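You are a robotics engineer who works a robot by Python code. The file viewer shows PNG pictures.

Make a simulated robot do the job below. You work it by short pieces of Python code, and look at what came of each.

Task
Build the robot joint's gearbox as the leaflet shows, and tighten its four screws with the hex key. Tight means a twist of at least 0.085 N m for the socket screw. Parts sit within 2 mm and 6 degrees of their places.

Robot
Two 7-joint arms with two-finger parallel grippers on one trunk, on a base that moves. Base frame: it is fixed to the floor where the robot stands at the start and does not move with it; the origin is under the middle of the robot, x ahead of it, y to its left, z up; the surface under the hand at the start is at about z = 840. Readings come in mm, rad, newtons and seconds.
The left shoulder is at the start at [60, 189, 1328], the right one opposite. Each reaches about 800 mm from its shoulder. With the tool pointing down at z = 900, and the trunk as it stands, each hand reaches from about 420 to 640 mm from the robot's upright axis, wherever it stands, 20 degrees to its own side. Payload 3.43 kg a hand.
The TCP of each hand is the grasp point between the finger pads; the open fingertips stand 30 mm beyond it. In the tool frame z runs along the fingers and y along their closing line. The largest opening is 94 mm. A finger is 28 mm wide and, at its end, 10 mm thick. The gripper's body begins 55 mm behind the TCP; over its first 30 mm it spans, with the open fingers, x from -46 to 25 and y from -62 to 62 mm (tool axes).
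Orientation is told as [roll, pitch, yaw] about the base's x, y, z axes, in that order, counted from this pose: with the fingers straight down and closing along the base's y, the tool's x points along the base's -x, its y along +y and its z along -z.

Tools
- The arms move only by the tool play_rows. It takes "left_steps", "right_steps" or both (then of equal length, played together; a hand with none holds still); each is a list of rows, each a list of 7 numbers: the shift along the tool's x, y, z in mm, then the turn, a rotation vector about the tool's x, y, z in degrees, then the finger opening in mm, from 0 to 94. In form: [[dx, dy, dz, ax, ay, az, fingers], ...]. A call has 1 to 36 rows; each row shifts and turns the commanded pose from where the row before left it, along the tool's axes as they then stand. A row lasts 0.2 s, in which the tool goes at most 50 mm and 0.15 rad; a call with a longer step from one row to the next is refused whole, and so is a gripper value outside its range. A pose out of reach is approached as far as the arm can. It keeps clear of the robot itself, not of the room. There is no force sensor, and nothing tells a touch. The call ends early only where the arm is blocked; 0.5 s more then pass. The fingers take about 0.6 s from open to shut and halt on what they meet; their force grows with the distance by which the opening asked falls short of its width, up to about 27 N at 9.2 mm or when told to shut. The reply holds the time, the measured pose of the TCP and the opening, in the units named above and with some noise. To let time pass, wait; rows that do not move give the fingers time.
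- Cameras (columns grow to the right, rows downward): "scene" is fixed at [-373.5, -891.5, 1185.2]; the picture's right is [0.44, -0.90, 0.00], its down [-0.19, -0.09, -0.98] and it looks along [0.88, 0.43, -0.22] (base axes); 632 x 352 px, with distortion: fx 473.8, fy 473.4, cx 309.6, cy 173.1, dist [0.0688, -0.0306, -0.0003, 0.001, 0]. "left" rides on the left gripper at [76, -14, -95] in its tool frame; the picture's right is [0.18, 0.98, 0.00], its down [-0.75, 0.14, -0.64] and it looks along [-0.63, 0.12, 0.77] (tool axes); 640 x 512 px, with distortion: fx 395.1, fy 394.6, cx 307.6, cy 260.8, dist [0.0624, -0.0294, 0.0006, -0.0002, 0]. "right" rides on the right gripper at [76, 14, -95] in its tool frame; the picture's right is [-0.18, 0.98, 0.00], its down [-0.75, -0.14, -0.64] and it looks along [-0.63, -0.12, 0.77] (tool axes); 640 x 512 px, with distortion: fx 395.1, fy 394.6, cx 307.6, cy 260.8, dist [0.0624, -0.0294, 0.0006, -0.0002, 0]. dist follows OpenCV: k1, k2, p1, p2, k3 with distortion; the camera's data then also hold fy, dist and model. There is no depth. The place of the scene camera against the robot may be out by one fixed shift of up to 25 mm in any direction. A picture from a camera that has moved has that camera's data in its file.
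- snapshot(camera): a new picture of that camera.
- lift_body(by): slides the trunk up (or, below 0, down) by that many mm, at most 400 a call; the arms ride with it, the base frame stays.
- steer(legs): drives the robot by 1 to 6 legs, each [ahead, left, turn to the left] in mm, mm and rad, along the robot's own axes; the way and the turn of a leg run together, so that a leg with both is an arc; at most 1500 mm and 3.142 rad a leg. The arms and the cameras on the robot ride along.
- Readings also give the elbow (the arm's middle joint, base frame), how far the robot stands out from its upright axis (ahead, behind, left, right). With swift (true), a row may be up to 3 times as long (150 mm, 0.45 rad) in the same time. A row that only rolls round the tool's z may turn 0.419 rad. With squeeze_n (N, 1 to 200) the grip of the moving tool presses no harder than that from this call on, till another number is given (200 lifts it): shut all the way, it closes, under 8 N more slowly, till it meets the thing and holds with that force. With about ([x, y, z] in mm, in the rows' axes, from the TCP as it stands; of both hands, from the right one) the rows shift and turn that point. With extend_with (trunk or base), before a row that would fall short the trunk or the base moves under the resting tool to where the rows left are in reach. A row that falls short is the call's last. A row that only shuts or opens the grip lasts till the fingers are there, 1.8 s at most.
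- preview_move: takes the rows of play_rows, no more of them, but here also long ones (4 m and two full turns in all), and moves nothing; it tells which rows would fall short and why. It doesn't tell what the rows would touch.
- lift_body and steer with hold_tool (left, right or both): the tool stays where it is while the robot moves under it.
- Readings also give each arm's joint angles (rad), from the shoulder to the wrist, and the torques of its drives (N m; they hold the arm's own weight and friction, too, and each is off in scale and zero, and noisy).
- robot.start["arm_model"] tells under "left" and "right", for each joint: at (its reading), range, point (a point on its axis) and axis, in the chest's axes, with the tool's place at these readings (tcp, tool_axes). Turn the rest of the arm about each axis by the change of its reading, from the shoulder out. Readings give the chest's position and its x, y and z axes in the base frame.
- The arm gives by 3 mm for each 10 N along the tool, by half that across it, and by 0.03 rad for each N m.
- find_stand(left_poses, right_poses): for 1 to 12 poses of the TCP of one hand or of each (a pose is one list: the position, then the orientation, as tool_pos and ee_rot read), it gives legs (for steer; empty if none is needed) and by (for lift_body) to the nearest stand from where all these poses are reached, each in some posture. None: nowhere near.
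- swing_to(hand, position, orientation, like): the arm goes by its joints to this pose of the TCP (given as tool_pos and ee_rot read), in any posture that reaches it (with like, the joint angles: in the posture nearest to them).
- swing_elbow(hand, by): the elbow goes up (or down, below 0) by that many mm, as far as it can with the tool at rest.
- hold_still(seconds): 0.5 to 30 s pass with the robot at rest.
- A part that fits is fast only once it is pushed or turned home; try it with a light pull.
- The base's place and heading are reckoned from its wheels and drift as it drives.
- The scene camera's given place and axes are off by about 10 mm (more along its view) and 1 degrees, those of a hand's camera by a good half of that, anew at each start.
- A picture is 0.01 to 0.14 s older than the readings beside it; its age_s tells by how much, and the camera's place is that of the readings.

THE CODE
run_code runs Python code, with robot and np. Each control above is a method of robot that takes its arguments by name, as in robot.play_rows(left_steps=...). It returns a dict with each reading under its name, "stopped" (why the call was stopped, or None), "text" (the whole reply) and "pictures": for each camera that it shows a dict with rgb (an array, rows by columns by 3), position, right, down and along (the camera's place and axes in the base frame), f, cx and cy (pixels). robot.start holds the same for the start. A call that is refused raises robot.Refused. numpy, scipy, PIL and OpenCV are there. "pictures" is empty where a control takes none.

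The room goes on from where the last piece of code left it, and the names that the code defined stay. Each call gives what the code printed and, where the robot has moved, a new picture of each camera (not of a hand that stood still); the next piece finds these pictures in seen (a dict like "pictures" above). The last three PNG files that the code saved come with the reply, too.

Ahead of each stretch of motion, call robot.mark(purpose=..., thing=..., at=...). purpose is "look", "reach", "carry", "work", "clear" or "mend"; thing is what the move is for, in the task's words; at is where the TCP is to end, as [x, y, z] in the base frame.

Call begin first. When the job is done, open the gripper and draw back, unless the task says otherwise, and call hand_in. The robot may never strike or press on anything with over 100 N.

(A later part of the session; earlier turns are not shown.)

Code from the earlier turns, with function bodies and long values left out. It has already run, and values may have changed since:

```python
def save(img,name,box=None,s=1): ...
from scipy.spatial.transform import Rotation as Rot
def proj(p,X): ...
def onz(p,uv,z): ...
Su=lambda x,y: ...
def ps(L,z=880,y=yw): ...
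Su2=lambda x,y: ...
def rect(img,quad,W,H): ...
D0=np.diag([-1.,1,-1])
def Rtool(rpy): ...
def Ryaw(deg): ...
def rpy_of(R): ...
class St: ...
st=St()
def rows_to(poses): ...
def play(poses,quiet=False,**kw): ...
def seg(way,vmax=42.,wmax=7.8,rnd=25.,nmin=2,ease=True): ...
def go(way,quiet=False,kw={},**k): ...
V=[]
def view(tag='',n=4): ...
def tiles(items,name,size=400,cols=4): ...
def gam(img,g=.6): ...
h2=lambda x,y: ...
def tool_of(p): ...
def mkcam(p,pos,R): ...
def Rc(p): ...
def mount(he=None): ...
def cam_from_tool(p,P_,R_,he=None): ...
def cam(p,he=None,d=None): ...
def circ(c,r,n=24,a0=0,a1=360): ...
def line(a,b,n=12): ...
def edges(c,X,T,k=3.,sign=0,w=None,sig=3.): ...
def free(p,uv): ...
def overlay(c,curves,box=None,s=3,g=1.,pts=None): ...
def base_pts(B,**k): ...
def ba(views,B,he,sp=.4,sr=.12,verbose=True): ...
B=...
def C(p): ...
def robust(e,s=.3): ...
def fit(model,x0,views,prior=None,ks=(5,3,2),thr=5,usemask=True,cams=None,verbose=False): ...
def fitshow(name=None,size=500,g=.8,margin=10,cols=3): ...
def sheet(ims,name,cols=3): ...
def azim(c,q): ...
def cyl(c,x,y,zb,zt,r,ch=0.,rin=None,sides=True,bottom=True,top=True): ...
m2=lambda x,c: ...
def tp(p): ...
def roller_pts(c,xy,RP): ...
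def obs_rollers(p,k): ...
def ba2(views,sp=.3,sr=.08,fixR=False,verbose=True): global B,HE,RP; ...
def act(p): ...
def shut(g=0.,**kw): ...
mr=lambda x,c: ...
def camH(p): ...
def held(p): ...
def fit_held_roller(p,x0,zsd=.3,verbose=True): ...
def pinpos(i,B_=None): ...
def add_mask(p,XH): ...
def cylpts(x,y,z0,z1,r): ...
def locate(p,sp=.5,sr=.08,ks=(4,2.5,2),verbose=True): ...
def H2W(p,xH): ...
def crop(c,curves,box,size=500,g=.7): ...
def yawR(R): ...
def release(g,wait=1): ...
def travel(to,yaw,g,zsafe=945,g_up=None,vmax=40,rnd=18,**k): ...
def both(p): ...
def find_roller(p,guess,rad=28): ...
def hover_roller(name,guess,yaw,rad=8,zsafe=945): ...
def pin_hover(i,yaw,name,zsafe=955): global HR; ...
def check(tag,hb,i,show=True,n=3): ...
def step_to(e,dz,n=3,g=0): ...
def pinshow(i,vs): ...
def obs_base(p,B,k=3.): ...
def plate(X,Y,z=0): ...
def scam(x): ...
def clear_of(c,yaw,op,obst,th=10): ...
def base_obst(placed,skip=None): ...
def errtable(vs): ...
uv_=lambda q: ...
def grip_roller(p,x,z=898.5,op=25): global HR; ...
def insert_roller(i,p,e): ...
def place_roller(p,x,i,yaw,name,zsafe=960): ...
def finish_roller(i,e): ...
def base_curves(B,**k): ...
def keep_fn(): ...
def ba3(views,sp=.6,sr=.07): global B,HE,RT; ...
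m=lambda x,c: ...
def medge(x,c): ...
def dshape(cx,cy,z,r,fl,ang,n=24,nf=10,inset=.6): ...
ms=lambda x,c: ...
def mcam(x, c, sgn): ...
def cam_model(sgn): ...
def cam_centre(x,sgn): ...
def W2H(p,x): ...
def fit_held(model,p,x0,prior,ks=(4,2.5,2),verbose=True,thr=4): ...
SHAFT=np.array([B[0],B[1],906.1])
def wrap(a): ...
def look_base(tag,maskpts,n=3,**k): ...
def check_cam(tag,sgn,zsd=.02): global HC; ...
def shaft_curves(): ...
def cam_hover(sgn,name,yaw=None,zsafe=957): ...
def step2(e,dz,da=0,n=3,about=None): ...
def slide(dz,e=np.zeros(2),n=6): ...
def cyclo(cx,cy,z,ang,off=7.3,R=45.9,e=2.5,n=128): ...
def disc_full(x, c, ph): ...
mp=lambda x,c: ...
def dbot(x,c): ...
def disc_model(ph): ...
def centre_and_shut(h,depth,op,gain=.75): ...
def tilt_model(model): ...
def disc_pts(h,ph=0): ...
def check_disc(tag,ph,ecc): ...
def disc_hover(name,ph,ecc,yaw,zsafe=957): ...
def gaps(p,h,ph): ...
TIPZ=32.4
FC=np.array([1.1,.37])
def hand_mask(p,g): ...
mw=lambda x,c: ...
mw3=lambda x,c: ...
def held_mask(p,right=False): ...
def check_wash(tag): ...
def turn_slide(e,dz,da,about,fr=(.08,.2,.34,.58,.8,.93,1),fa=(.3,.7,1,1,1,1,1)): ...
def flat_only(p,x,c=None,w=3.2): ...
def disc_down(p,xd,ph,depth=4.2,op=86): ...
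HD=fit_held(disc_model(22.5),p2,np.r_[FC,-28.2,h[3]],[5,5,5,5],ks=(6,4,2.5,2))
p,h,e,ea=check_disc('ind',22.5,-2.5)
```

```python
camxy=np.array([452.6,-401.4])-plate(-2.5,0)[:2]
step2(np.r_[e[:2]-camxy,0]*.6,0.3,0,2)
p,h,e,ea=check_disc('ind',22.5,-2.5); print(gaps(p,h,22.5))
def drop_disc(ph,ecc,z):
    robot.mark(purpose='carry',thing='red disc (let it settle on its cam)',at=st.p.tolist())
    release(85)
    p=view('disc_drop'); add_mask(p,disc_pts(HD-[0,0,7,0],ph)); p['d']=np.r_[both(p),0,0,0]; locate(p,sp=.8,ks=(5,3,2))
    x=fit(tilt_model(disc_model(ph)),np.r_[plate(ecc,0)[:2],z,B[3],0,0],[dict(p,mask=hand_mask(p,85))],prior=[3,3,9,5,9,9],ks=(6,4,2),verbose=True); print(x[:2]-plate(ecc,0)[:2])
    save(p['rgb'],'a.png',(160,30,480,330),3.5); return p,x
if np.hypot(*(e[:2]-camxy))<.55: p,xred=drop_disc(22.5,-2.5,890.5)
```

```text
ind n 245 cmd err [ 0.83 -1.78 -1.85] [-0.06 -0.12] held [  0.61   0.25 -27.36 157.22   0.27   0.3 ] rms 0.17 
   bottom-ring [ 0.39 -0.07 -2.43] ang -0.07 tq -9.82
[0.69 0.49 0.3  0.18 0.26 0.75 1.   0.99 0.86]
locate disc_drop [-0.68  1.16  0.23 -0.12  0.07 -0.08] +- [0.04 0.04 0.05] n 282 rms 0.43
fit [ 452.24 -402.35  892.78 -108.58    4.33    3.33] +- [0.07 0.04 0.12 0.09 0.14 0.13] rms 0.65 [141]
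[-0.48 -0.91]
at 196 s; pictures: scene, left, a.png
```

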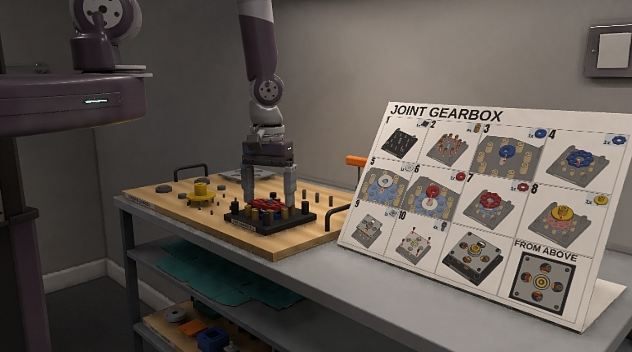

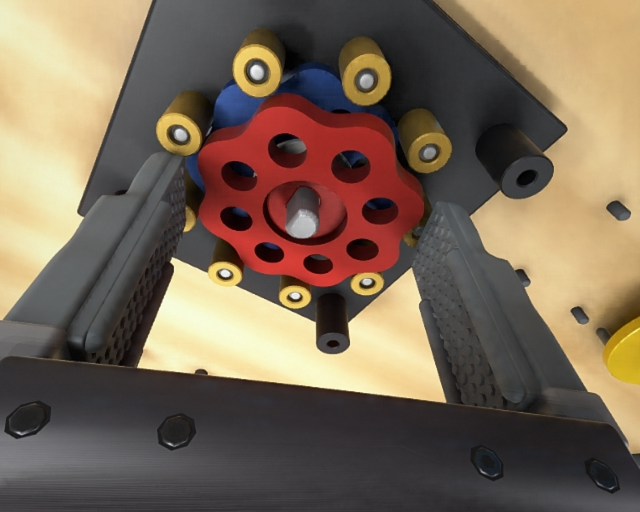

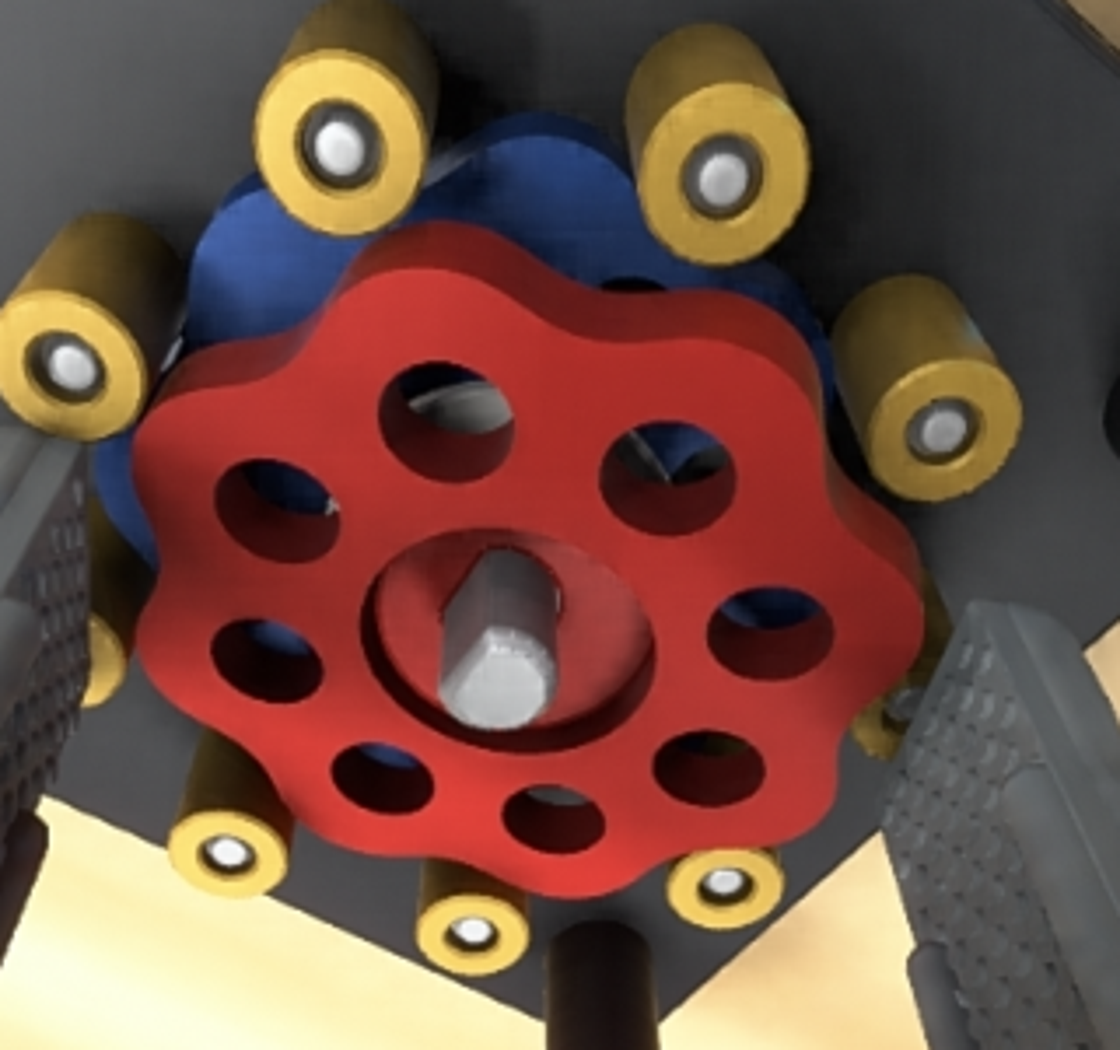

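```python
pm=dict(p,mask=hand_mask(p,85)); best=None
for z in (892,895):
    for tx in (0,5):
        for ty in (4,8):
            x=fit(tilt_model(disc_model(22.5)),np.r_[plate(-2.5,0)[:2],z,B[3],tx,ty],[pm],prior=[3,3,9,5,9,9],ks=(8,6,4,3,2))
            s=(fit.rms,-fit.ob[0][0].sum())
            if best is None or s[0]+s[1]/500<best[0]: best=(s[0]+s[1]/500,x,s)
x=fit(tilt_model(disc_model(22.5)),best[1],[pm],prior=[3,3,9,5,9,9],ks=(2,2),verbose=True); fitshow('a.png',800); xred=x
nrm=Rot.from_rotvec([x[4],x[5],0],degrees=True).apply([0,0,1]); print('offset',x[:2]-plate(-2.5,0)[:2],'tilt',np.degrees(np.arccos(nrm[2])),'high side azimuth',np.degrees(np.arctan2(-nrm[1],-nrm[0])),'plate az',wrap(np.degrees(np.arctan2(-nrm[1],-nrm[0]))-B[3]))
```

```text
fit [ 454.08 -402.16  895.26 -109.88    5.64   10.26] +- [0.04 0.02 0.06 0.04 0.06 0.06] rms 0.17 [273]
offset [ 1.37 -0.73] tilt 11.710583294664143 high side azimuth 151.2081534754289 plate az -98.8559913028322
at 196 s; pictures: a.png
```

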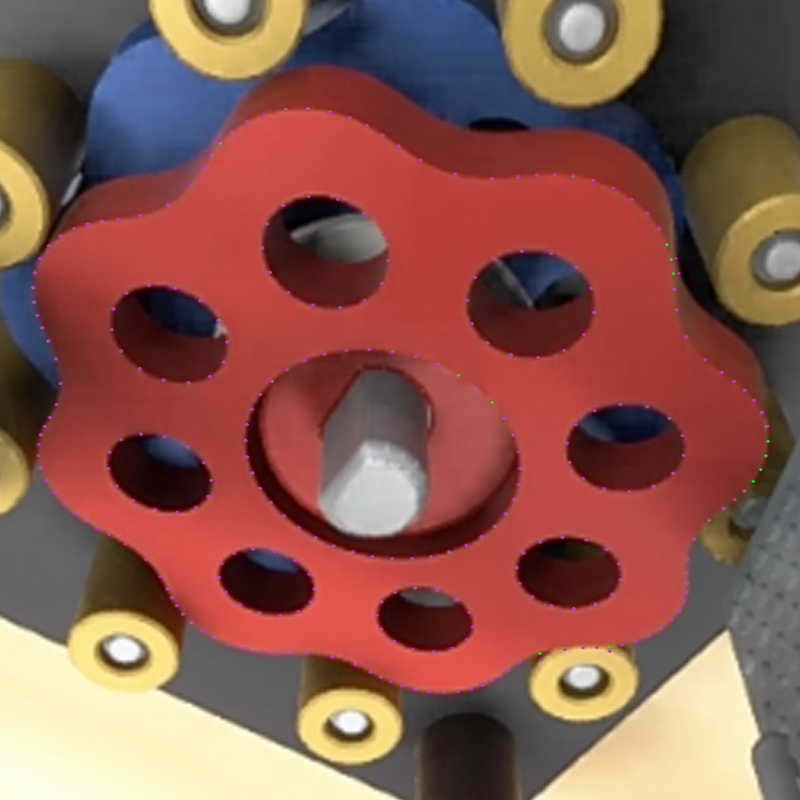

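```python
cd=plate(-2.5,0)[:2]; hd=np.array([np.cos(np.radians(151)),np.sin(np.radians(151))]); R=Ryaw(32)
err=(act(p)[0]-st.p); off=(R@D0@np.r_[FC,0])[:2]
def at(s,ztip): return np.r_[cd+hd*s-off-err[:2],ztip+TIPZ-err[2]]
robot.mark(purpose='mend',thing='red disc (press its high side down)',at=[cd[0],cd[1],923])
go([(np.r_[st.p[:2],at(0,909)[2]],st.R,80),(at(-1.5,910),R,37),(at(-1.5,903),R,37)],vmax=12,rnd=4,quiet=True)
play([(at(-.8,900),R,37),(at(.2,897),R,37),(at(1.2,894.5),R,37),(at(1.6,892.8),R,37)])
p=view('disc_press'); add_mask(p,disc_pts(np.r_[FC,-33,157.2-29.2],22.5)); p['d']=np.r_[both(p),0,0,0]; locate(p,sp=.8,ks=(5,3,2))
pm=dict(p,mask=hand_mask(p,37))
x=fit(tilt_model(disc_model(22.5)),np.r_[cd,891,B[3],0,0],[pm],prior=[3,3,9,5,9,9],ks=(8,6,4,2),verbose=True); print(x[:2]-cd,act(p)[0][2]-TIPZ,st.r['left_joint torques'])
save(p['rgb'],'a.png',(160,60,480,360),3.5)
```

```text
t 199.5 cmd [ 449.16 -400.24  926.79] [ 0.  0. 32.] meas [450.7, -401.5, 924.6] [-0.17 -0.17 32.09] w 37.3  
locate disc_press [ 0.88  0.37  1.    0.02 -0.03 -0.07] +- [0.03 0.03 0.04] n 282 rms 0.42
fit [ 452.55 -401.32  890.59 -108.58   -0.07   -0.03] +- [0.04 0.03 0.09 0.05 0.13 0.1 ] rms 0.21 [173]
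[-0.17  0.12] 892.3554691974995 [0.39, -9.07, -6.38, -1.81, -0.09, 0.01, 0.2]
at 200 s; pictures: scene, left, a.png
```

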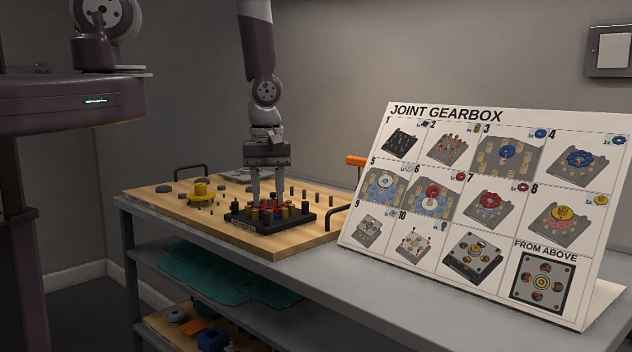

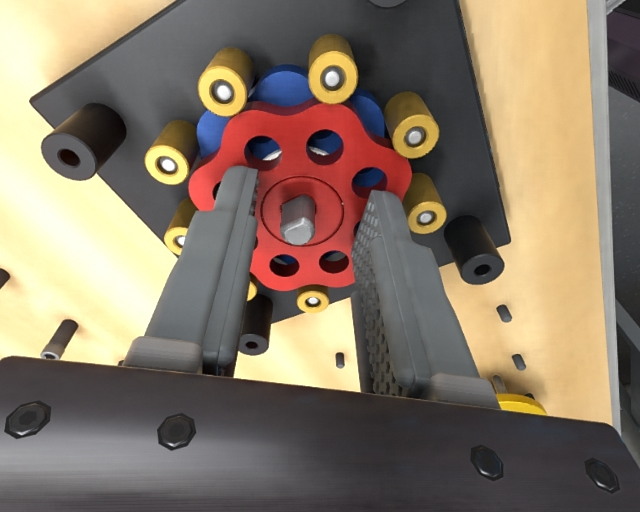

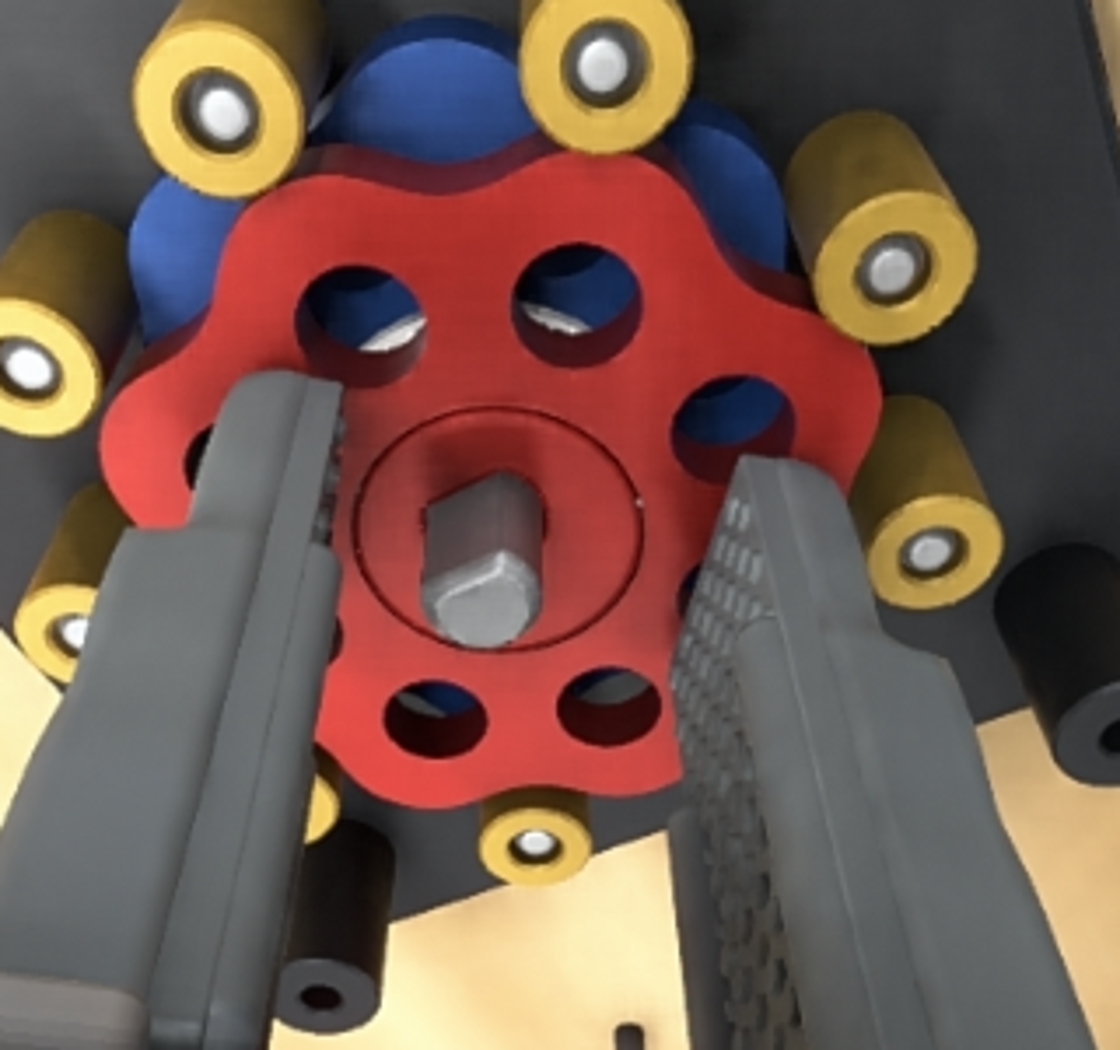

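```python
xred=x
FL0=np.array([508,-188,880.])
cand=[]
for i,q in enumerate(V):
    if 'd' not in q: continue
    c=C(q); 
    if ((FL0-c['position'])@Rc(c))[2]<50: continue
    pts=np.vstack([circ(FL0-[0,0,15],26,16)[0],circ(FL0,34,16)[0]]); uv=proj(c,pts); ok=(uv[:,0]>0)&(uv[:,0]<640)&(uv[:,1]>0)&(uv[:,1]<512)
    ok&=hand_mask(q,q['r']['left_gripper_width'])[np.clip(uv[:,1].astype(int),0,511),np.clip(uv[:,0].astype(int),0,639)]==0
    el=np.degrees(np.arctan2(c['position'][2]-880,np.linalg.norm(c['position'][:2]-FL0[:2])))
    if ok.sum()>=5: cand.append((i,q['tag'],int(ok.sum()),round(azim(c,FL0)),round(el)))
print(cand)
```

```text
[(4, 'rA_hover2', 8, -167, 46), (7, 'p6_hover', 6, -138, 41), (13, 'hov_2', 22, -179, 49), (30, 'hov_4', 7, -67, 61), (33, 'hov3', 15, -103, 28), (34, 'near3', 14, -102, 28), (35, 'near3', 14, -103, 27), (36, 'in3', 10, -102, 26), (59, 'hov_8', 8, 107, 56), (60, 'down', 6, 105, 52), (62, 'hov5', 27, -126, 32), (63, 'near5', 27, -126, 32), (64, 'in5', 23, -126, 30), (65, 'seat5', 19, -126, 27), (66, 'hov_9', 16, 115, 35), (67, 'down', 12, 116, 29), (76, 'hov', 14, -114, 27), (77, 'cam_touch', 9, -113, 26), (78, 'cam_in', 10, -113, 26), (110, 'hovd', 13, -119, 28), (111, 'neard', 13, -120, 27), (112, 'ind', 13, -120, 27), (113, 'ind', 13, -120, 27), (114, 'ind', 13, -120, 27), (115, 'disc_drop', 11, -119, 27)]
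at 200 s; pictures: none, as the robot has not moved
```

```python
sel=[13,62,66,33,76,110]
items=[]
for i in sel:
    q=V[i]; c=C(q); uv=np.round(proj(c,FL0-[0,0,5])); D=(FL0-c['position'])@Rc(c)[:,2]; half=round(48*395/D); items.append((gam(q['rgb'],.75),uv,half)); print(i,uv,half)
tiles(items,'a.png',560,3)
```

```text
13 [601. 137.] 137
62 [593. 319.] 87
66 [121. 328.] 92
33 [472. 398.] 69
76 [497. 399.] 67
110 [658. 344.] 84
at 200 s; pictures: a.png
```

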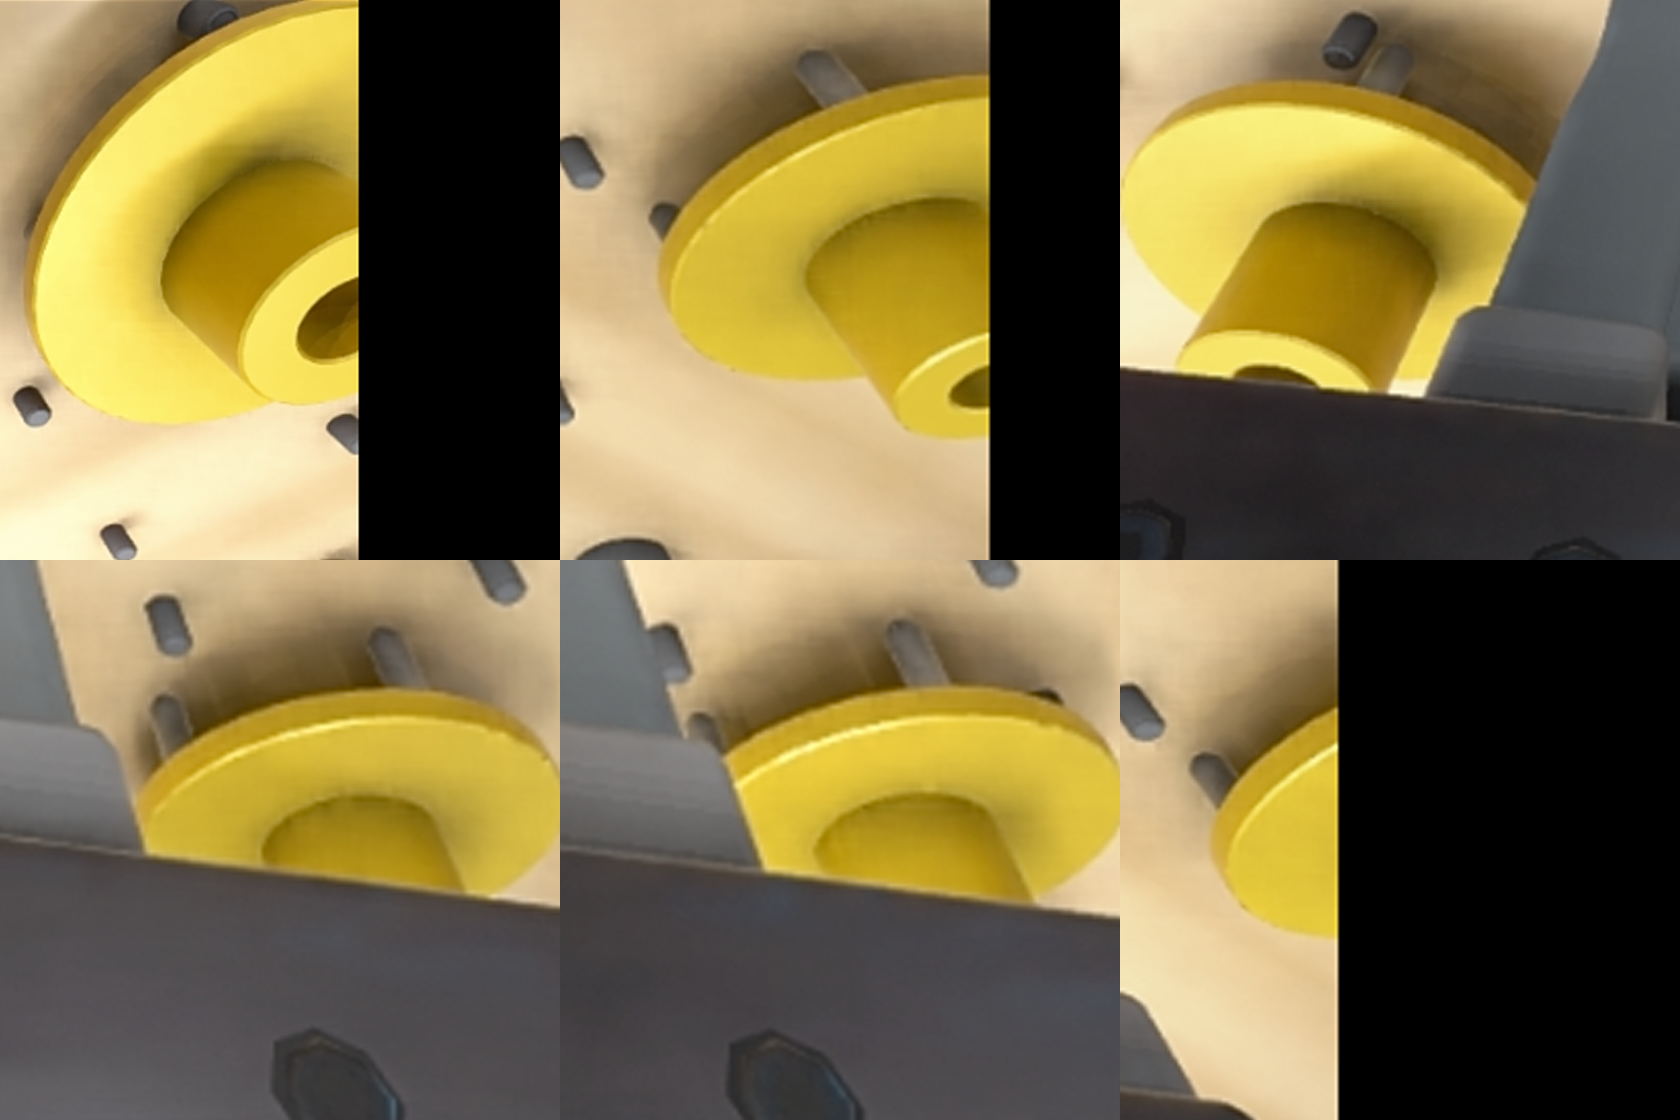

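```python
for i in (33,62,63,76,110):
    q=V[i]; q['keep']=q.get('keep'); locate(q,sp=.8,ks=(2,2),verbose=False)
def tile2uv(i,x,y):
    c=C(V[i]); uv,half={13:((601,137),137),62:((593,319),87),66:((121,328),92),33:((472,398),69),76:((497,399),67),110:((658,344),84)}[i]
    return np.array(uv)-half+np.array([x,y])*2*half/560
for i,x,y in ((62,255,66),(33,385,82),(33,168,147),(76,343,72),(110,88,205),(66,272,60),(62,105,215)):
    print(i,onz(C(V[i]),tile2uv(i,x,y),857.5))
def flange(x,c):
    # cx,cy, flange top z, flange r, hub r, hub top z, bore r, flange thickness
    a=azim(c,x[:2])
    return [circ((x[0],x[1],x[2]),x[3],40,a-115,a+115),circ((x[0],x[1],x[2]-x[7]),x[3],20,a-60,a+60)]+cyl(c,x[0],x[1],x[2],x[5],x[4],0,x[6])
vs=[V[13],V[62],V[66],V[76]]
for q in vs: q.pop('mask',None)
print(onz(C(V[13]),tile2uv(13,345,320),905),onz(C(V[62]),tile2uv(62,425,385),905),onz(C(V[66]),tile2uv(66,158,385),905))
xf=fit(flange,[505,-183,880,34,14,905,6.5,4.5],vs,ks=(12,8,5,3,2),verbose=True); fitshow('a.png',500,cols=4)
```

```text
62 [ 477.66 -203.8   857.5 ]
33 [ 477.38 -204.16  857.5 ]
33 [ 514.06 -207.93  857.5 ]
76 [ 477.36 -204.18  857.5 ]
110 [ 514.28 -208.07  857.5 ]
66 [ 480.69 -166.12  857.5 ]
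62 [ 514.52 -207.71  857.5 ]
[ 495.5  -187.57  905.  ] [ 497.3  -190.49  905.  ] [ 496.36 -183.61  905.  ]
fit [ 497.84 -186.92  877.95   34.04   13.8   908.16   10.99    0.02] +- [0.04 0.03 0.04 0.03 0.04 0.11 0.1  0.06] rms 0.48 [74, 69, 61, 57]
at 200 s; pictures: a.png
```

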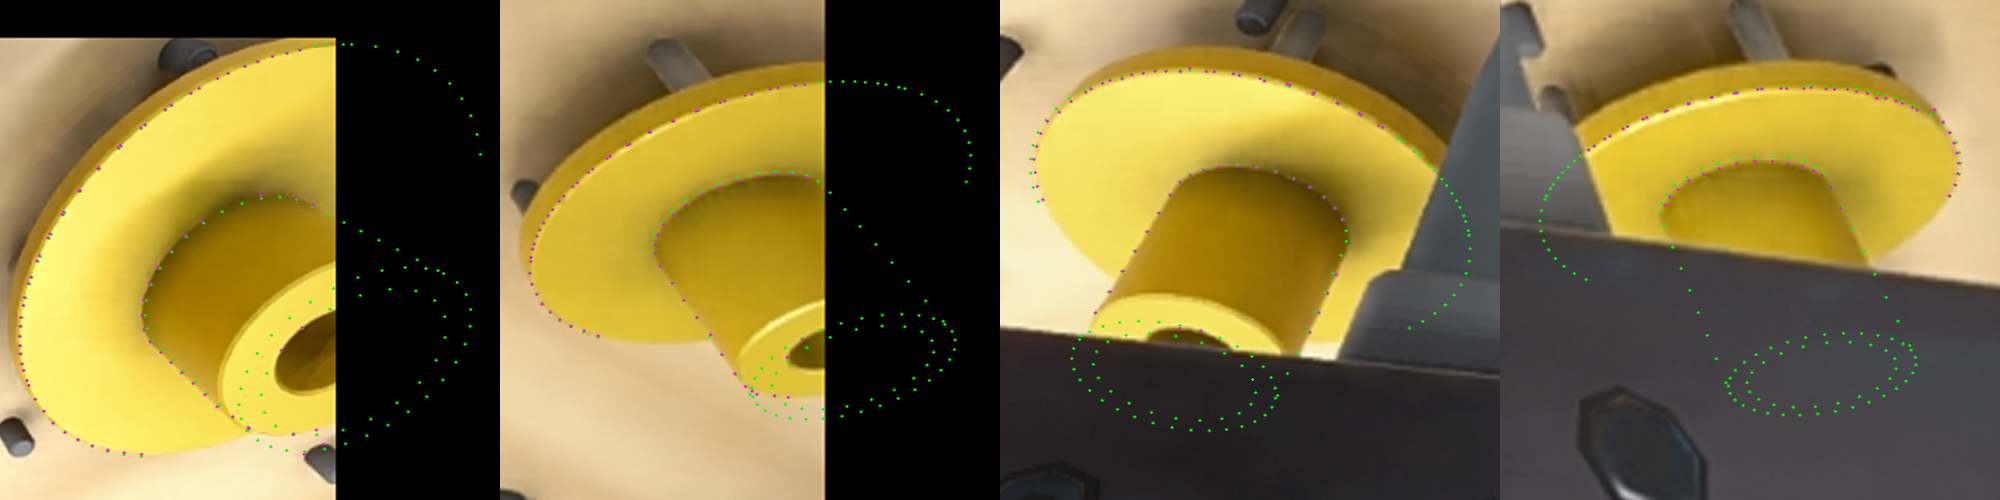

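```python
xf=fit(flange,[497.8,-186.9,878,34,13.9,902.5,6.6,4.3],vs,ks=(4,3,2),verbose=True); ims=fitshow(size=450)
def pins_model(which,zmax):
    def m(x,c):
        # cx,cy,angle,R,r
        o=[]
        for k in which[c['id']]:
            a=np.radians(x[2]+90*k); o+=cyl(c,x[0]+x[3]*np.cos(a),x[1]+x[3]*np.sin(a),858,zmax,x[4],top=False,bottom=False)
        return o
    return m
which={62:[0],63:[0],33:[0,1],76:[0],110:[1],66:[3]}
cams=[dict(C(V[i]),id=i) for i in which]
xp=fit(pins_model(which,866.5),[xf[0],xf[1],-141,26.45,3],[V[i] for i in which],cams=cams,prior=[.3,.3,9,.3,1],ks=(3,2,1.5),usemask=False,verbose=True); ims+=fitshow(size=450,margin=14)
sheet(ims,'a.png',4)
```

```text
fit [ 497.87 -186.83  877.98   34.08   13.91  903.7     7.04    5.21] +- [0.03 0.03 0.04 0.04 0.03 0.05 0.05 0.07] rms 0.49 [83, 85, 74, 55]
fit [ 497.96 -186.97 -140.91   26.38    3.11] +- [0.04 0.17 0.17 0.05 0.02] rms 0.29 [16, 16, 32, 16, 12, 14]
at 200 s; pictures: a.png
```

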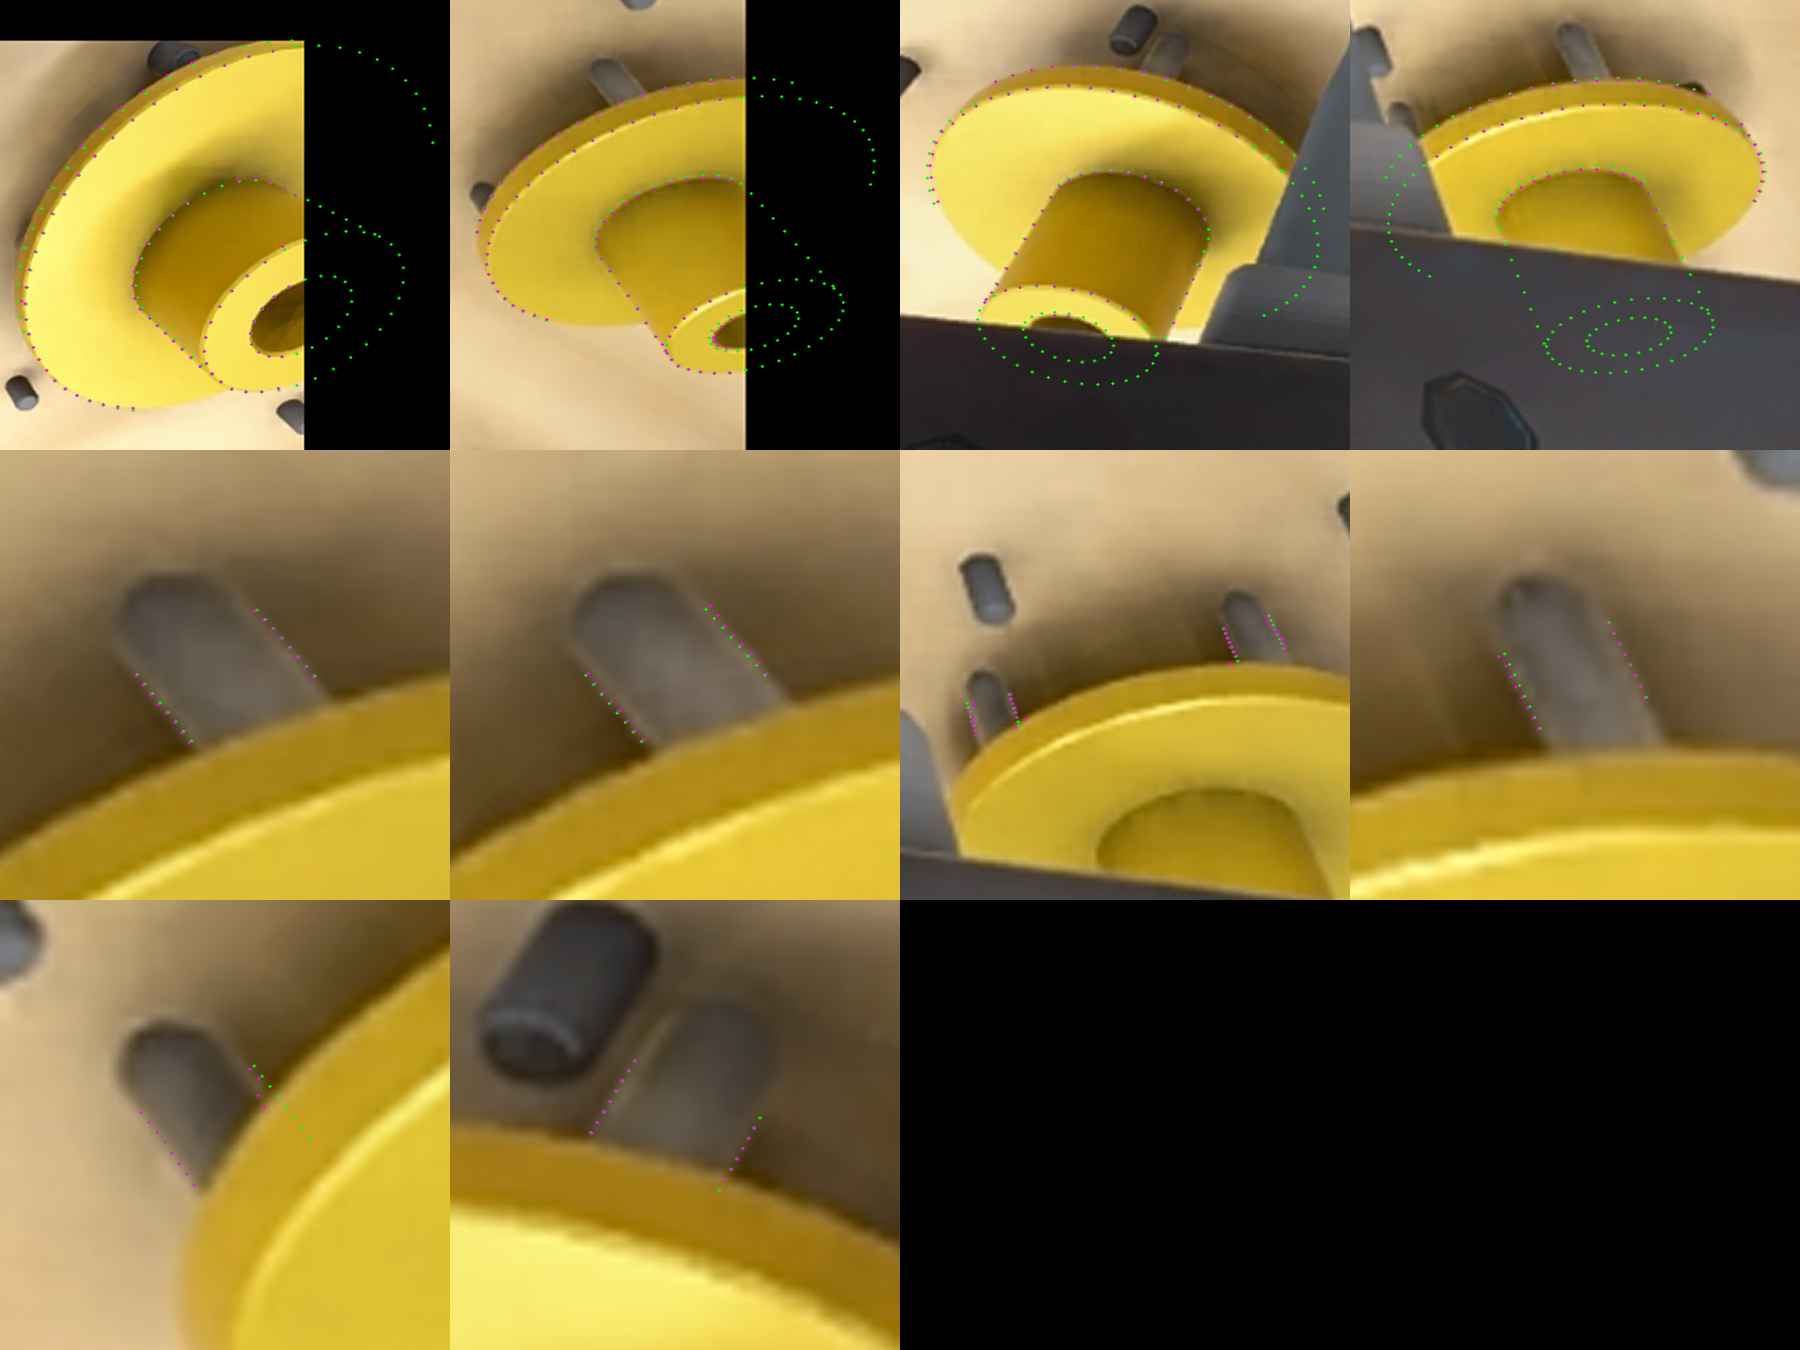

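```python
FLP=[34.08,13.93,25.8,7.04,5.2]
def flange3(x,c):
    a=azim(c,x[:2]); z=x[2]-FLP[2]
    return [circ((x[0],x[1],z),FLP[0],48,a-125,a+125)]+cyl(c,x[0],x[1],z,x[2],FLP[1],0,FLP[3])
robot.mark(purpose='clear',thing='red disc',at=[st.p[0],st.p[1],955])
t=xf[:2]-(Ryaw(28.7)@D0@np.r_[FC,0])[:2]
robot.mark(purpose='reach',thing='yellow output flange',at=[t[0],t[1],917])
travel(np.r_[t,948],28.7,46,958)
p=view('hov_fl'); p['d']=np.r_[both(p),0,0,0]
x=fit(flange3,[xf[0],xf[1],903.7],[p],ks=(8,5,3,2),verbose=True); fitshow('a.png',700); h=W2H(p,np.r_[x,0])[:3]; print(h,yawR(act(p)[1]))
```

```text
t 201.8 cmd [ 497.08 -187.68  948.  ] [ 0.   0.  28.7] meas [496.2, -189.3, 947.2] [ 0.29 -0.06 29.11] w 46.3  
fit [ 498.26 -186.04  903.6 ] +- [0.06 0.05 0.16] rms 0.48 [110]
[  4.26   0.78 -43.08] 29.09918992674262
at 202 s; pictures: scene, left, a.png
```

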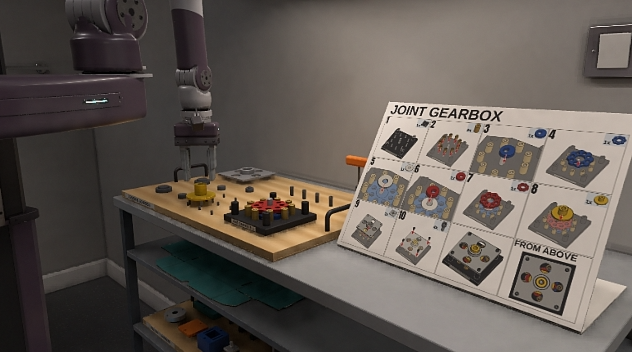

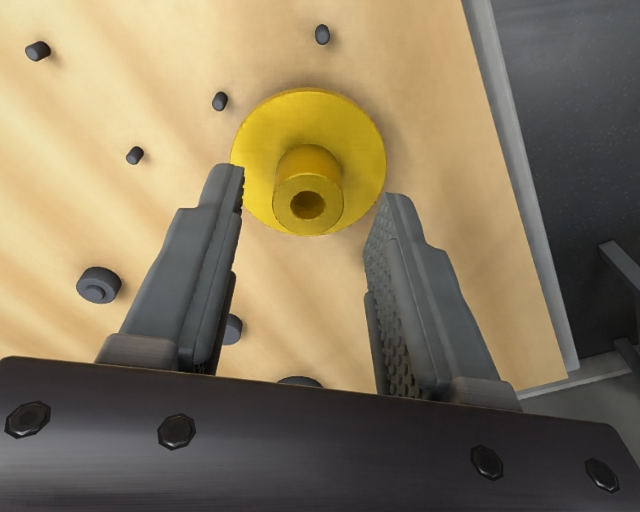

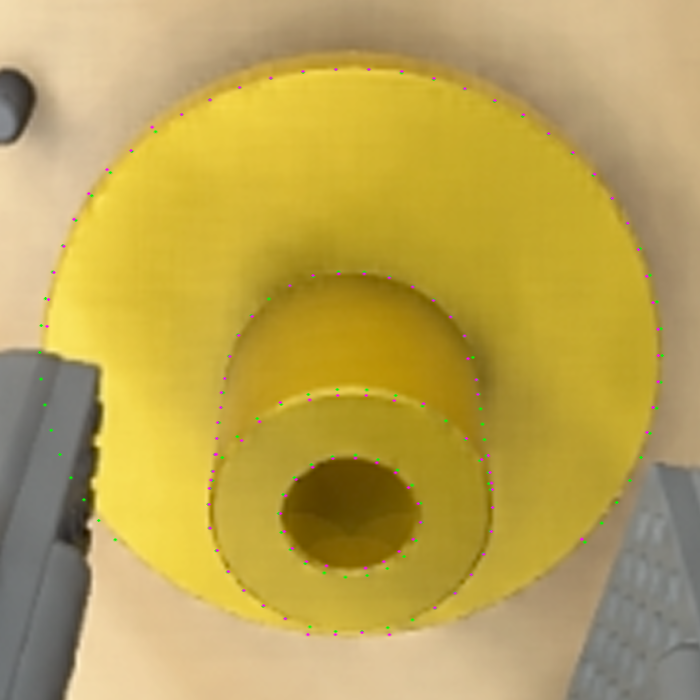

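```python
t=st.p+st.R@D0@np.r_[(h[:2]-FC)*.85,0]; t[2]+=h[2]+13.5
go([(t,st.R,38)],vmax=14,quiet=True)
p1=view('down_fl'); p1['d']=np.r_[both(p1),0,0,0]
x1=fit(flange3,x,[p1],ks=(8,5,3,2),verbose=True); h=W2H(p1,np.r_[x1,0])[:3]; print(h,act(p1)[0]); ims=fitshow(size=600)
if abs(h[1]-FC[1])>.7:
    d=st.R@D0@np.array([0,(h[1]-FC[1])*.7,0]); play([(st.p+d,st.R,34),(st.p+d,st.R,34)],quiet=True)
shut()
p2=view('grip_fl'); p2['d']=np.r_[both(p2),0,0,0]
HF=fit_held(flange3,p2,[h[0],FC[1],h[2]],[4,4,3],ks=(5,3,2)); ims+=fitshow(size=600)
PINH=-140.9-yawR(act(p2)[1]); print('pin direction in hand',PINH, act(p2)[0], 903.7-act(p2)[0][2])
def pin_curves(h,ang,z=-47.5): 
    return [np.vstack([circ((h[0]+26.4*np.cos(np.radians(ang+90*k)),h[1]+26.4*np.sin(np.radians(ang+90*k)),h[2]+z+1),3.1,20)[0] for k in range(4)])]
ims.append(crop(camH(p2),pin_curves(HF,PINH),(270,70,370,170),600)); sheet(ims,'a.png')
```

```text
fit [ 498.16 -185.94  902.98] +- [0.05 0.04 0.11] rms 0.50 [97]
[  0.31   0.96 -13.75] [ 498.37 -186.96  916.73]
t 203.8 cmd [ 499.27 -186.09  918.42] [ 0.   0.  28.7] meas [498.6, -186.4, 916.5] [ 0.17 -0.17 29.11] w 26.9  
fit [  0.44   0.29 -13.73] +- [0.06 0.03 0.11] rms 0.54 [97]
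pin direction in hand -170.0371776055234 [ 498.39 -186.81  917.07] -13.36937994696541
at 204 s; pictures: scene, left, a.png
```

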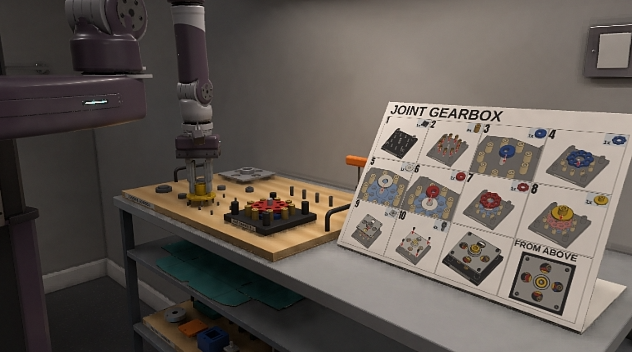

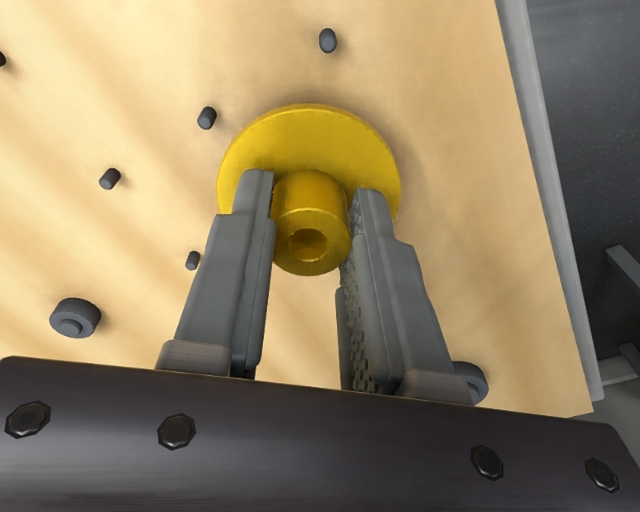

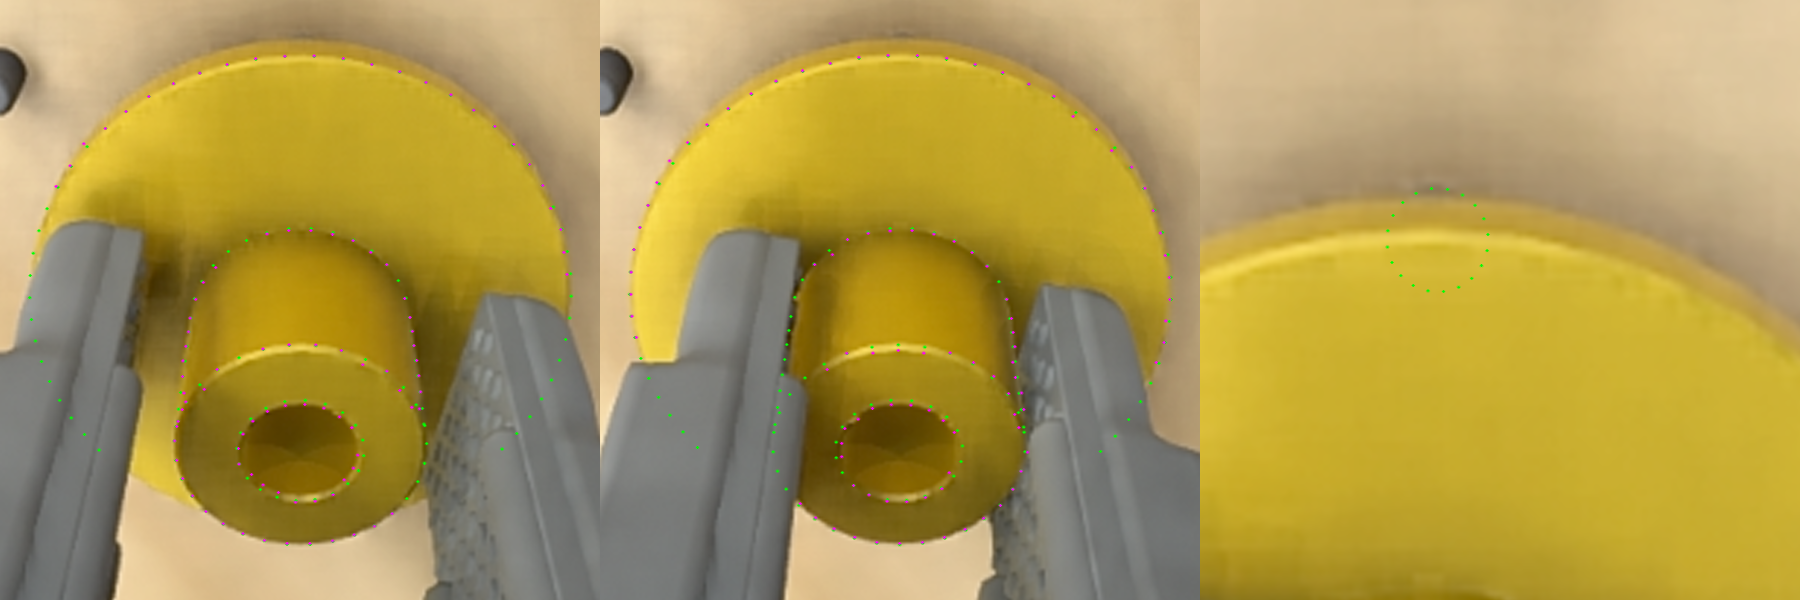

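```python
HF[2]=-13.6
def check_fl(tag):
    p=look_base(tag,np.vstack([cylpts(HF[0],HF[1],HF[2]-31,HF[2]-26,35),cylpts(HF[0],HF[1],HF[2]-1,HF[2],15)]))
    h=fit_held(flange3,p,HF,[3,3,.15],verbose=False,ks=(3,2,1.5))
    e=H2W(p,[h[0],h[1],h[2]-31])-SHAFT; ea=(yawR(act(p)[1])+PINH+109.4+45)%90-45
    print(tag,'n',len(p['ob'][0]),'cmd err',act(p)[0]-st.p,np.degrees(rpy_of(act(p)[1]))[:2],'held',h,'rms %.2f'%fit.rms,'bottom-shaft',e,'ang %.2f'%ea,'tq',st.r['left_joint torques'][1])
    return p,h,e,ea
yaw=-29.6; R=Ryaw(yaw); t=SHAFT[:2]-(R@D0@np.r_[HF[:2],0])[:2]
robot.mark(purpose='carry',thing='yellow output flange onto the discs',at=[t[0],t[1],935])
travel(np.r_[t,SHAFT[2]+8+31-HF[2]],yaw,0,980,vmax=30,rnd=12)
p,h,e,ea=check_fl('hovf')
step2(e*.6,e[2]-3.3,-ea,about=HF)
p,h,e,ea=check_fl('nearf')
save(overlay(C(p),[base_pts(B)[0]],(100,0,540,400),2.6,.8,p['ob'][1]),'a.png')
```

```text
t 206.7 cmd [ 451.34 -403.82  958.7 ] [  0.    0.  -29.6] meas [451.5, -404.1, 958.1] [ -0.06   0.06 -29.05] w 26.8  
hovf n 267 cmd err [-0.92 -0.35 -1.45] [-0.19  0.01] held [  0.54   0.19 -13.81] rms 0.54 bottom-shaft [-0.95 -0.6   6.34] ang 0.23 tq -9.45
nearf n 266 cmd err [-0.44 -1.45 -0.16] [-0.16  0.06] held [  0.58   0.21 -13.82] rms 0.54 bottom-shaft [ 0.12 -1.31  4.58] ang -0.32 tq -9.36
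at 207 s; pictures: scene, left, a.png
```

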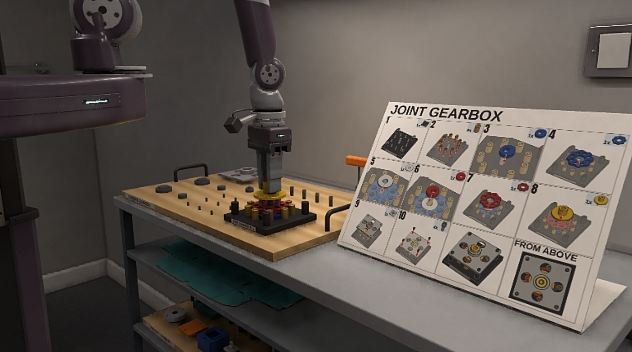

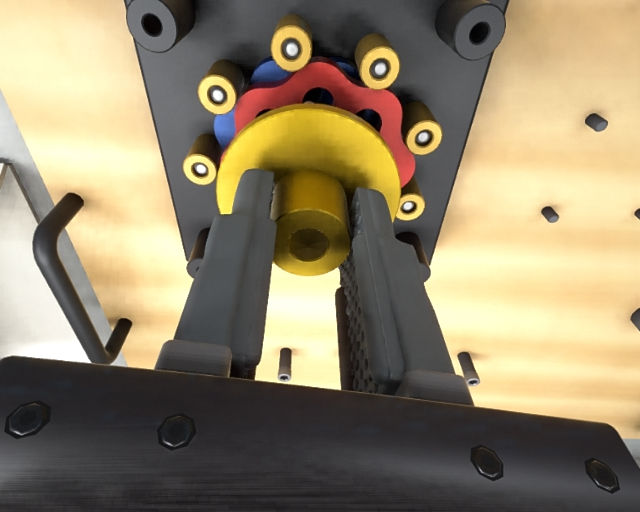

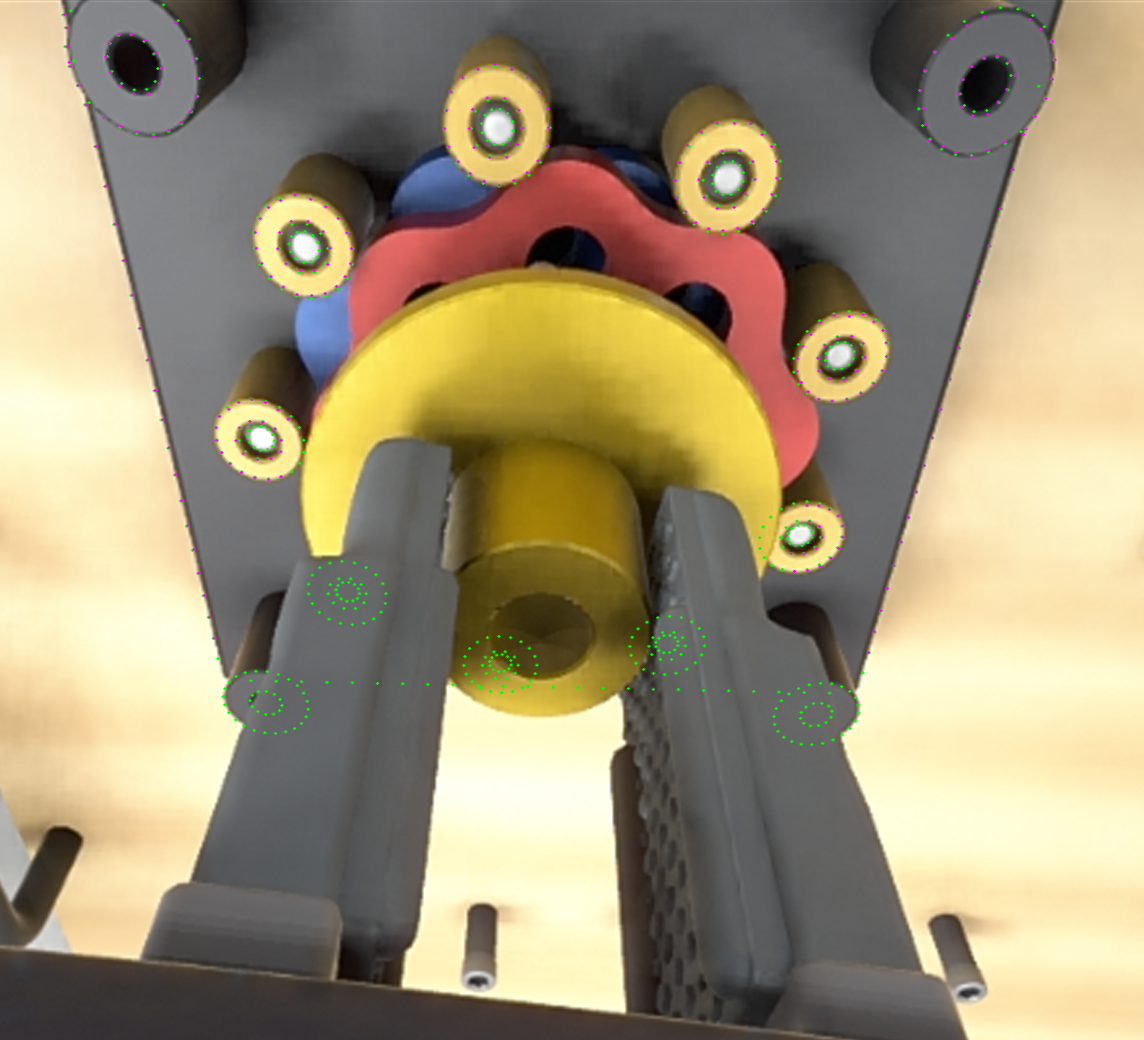

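```python
step2(e*.8,e[2]-2.5,-ea*.5,2,about=HF)
p,h,e,ea=check_fl('nearf')
if np.hypot(*e[:2])<1.1:
    step2(e*.6,e[2]+4,0,3); p,h,e,ea=check_fl('inf')
```

```text
nearf n 268 cmd err [ 0.24 -0.59 -0.91] [-0.21  0.05] held [  0.63   0.32 -13.84] rms 0.56 bottom-shaft [0.78 0.63 1.72] ang -0.31 tq -9.41
inf n 266 cmd err [ 0.54 -1.29 -0.98] [-0.18 -0.  ] held [  0.49   0.26 -13.8 ] rms 0.48 bottom-shaft [ 0.51 -0.43 -4.03] ang -0.30 tq -9.34
at 209 s; pictures: scene, left
```

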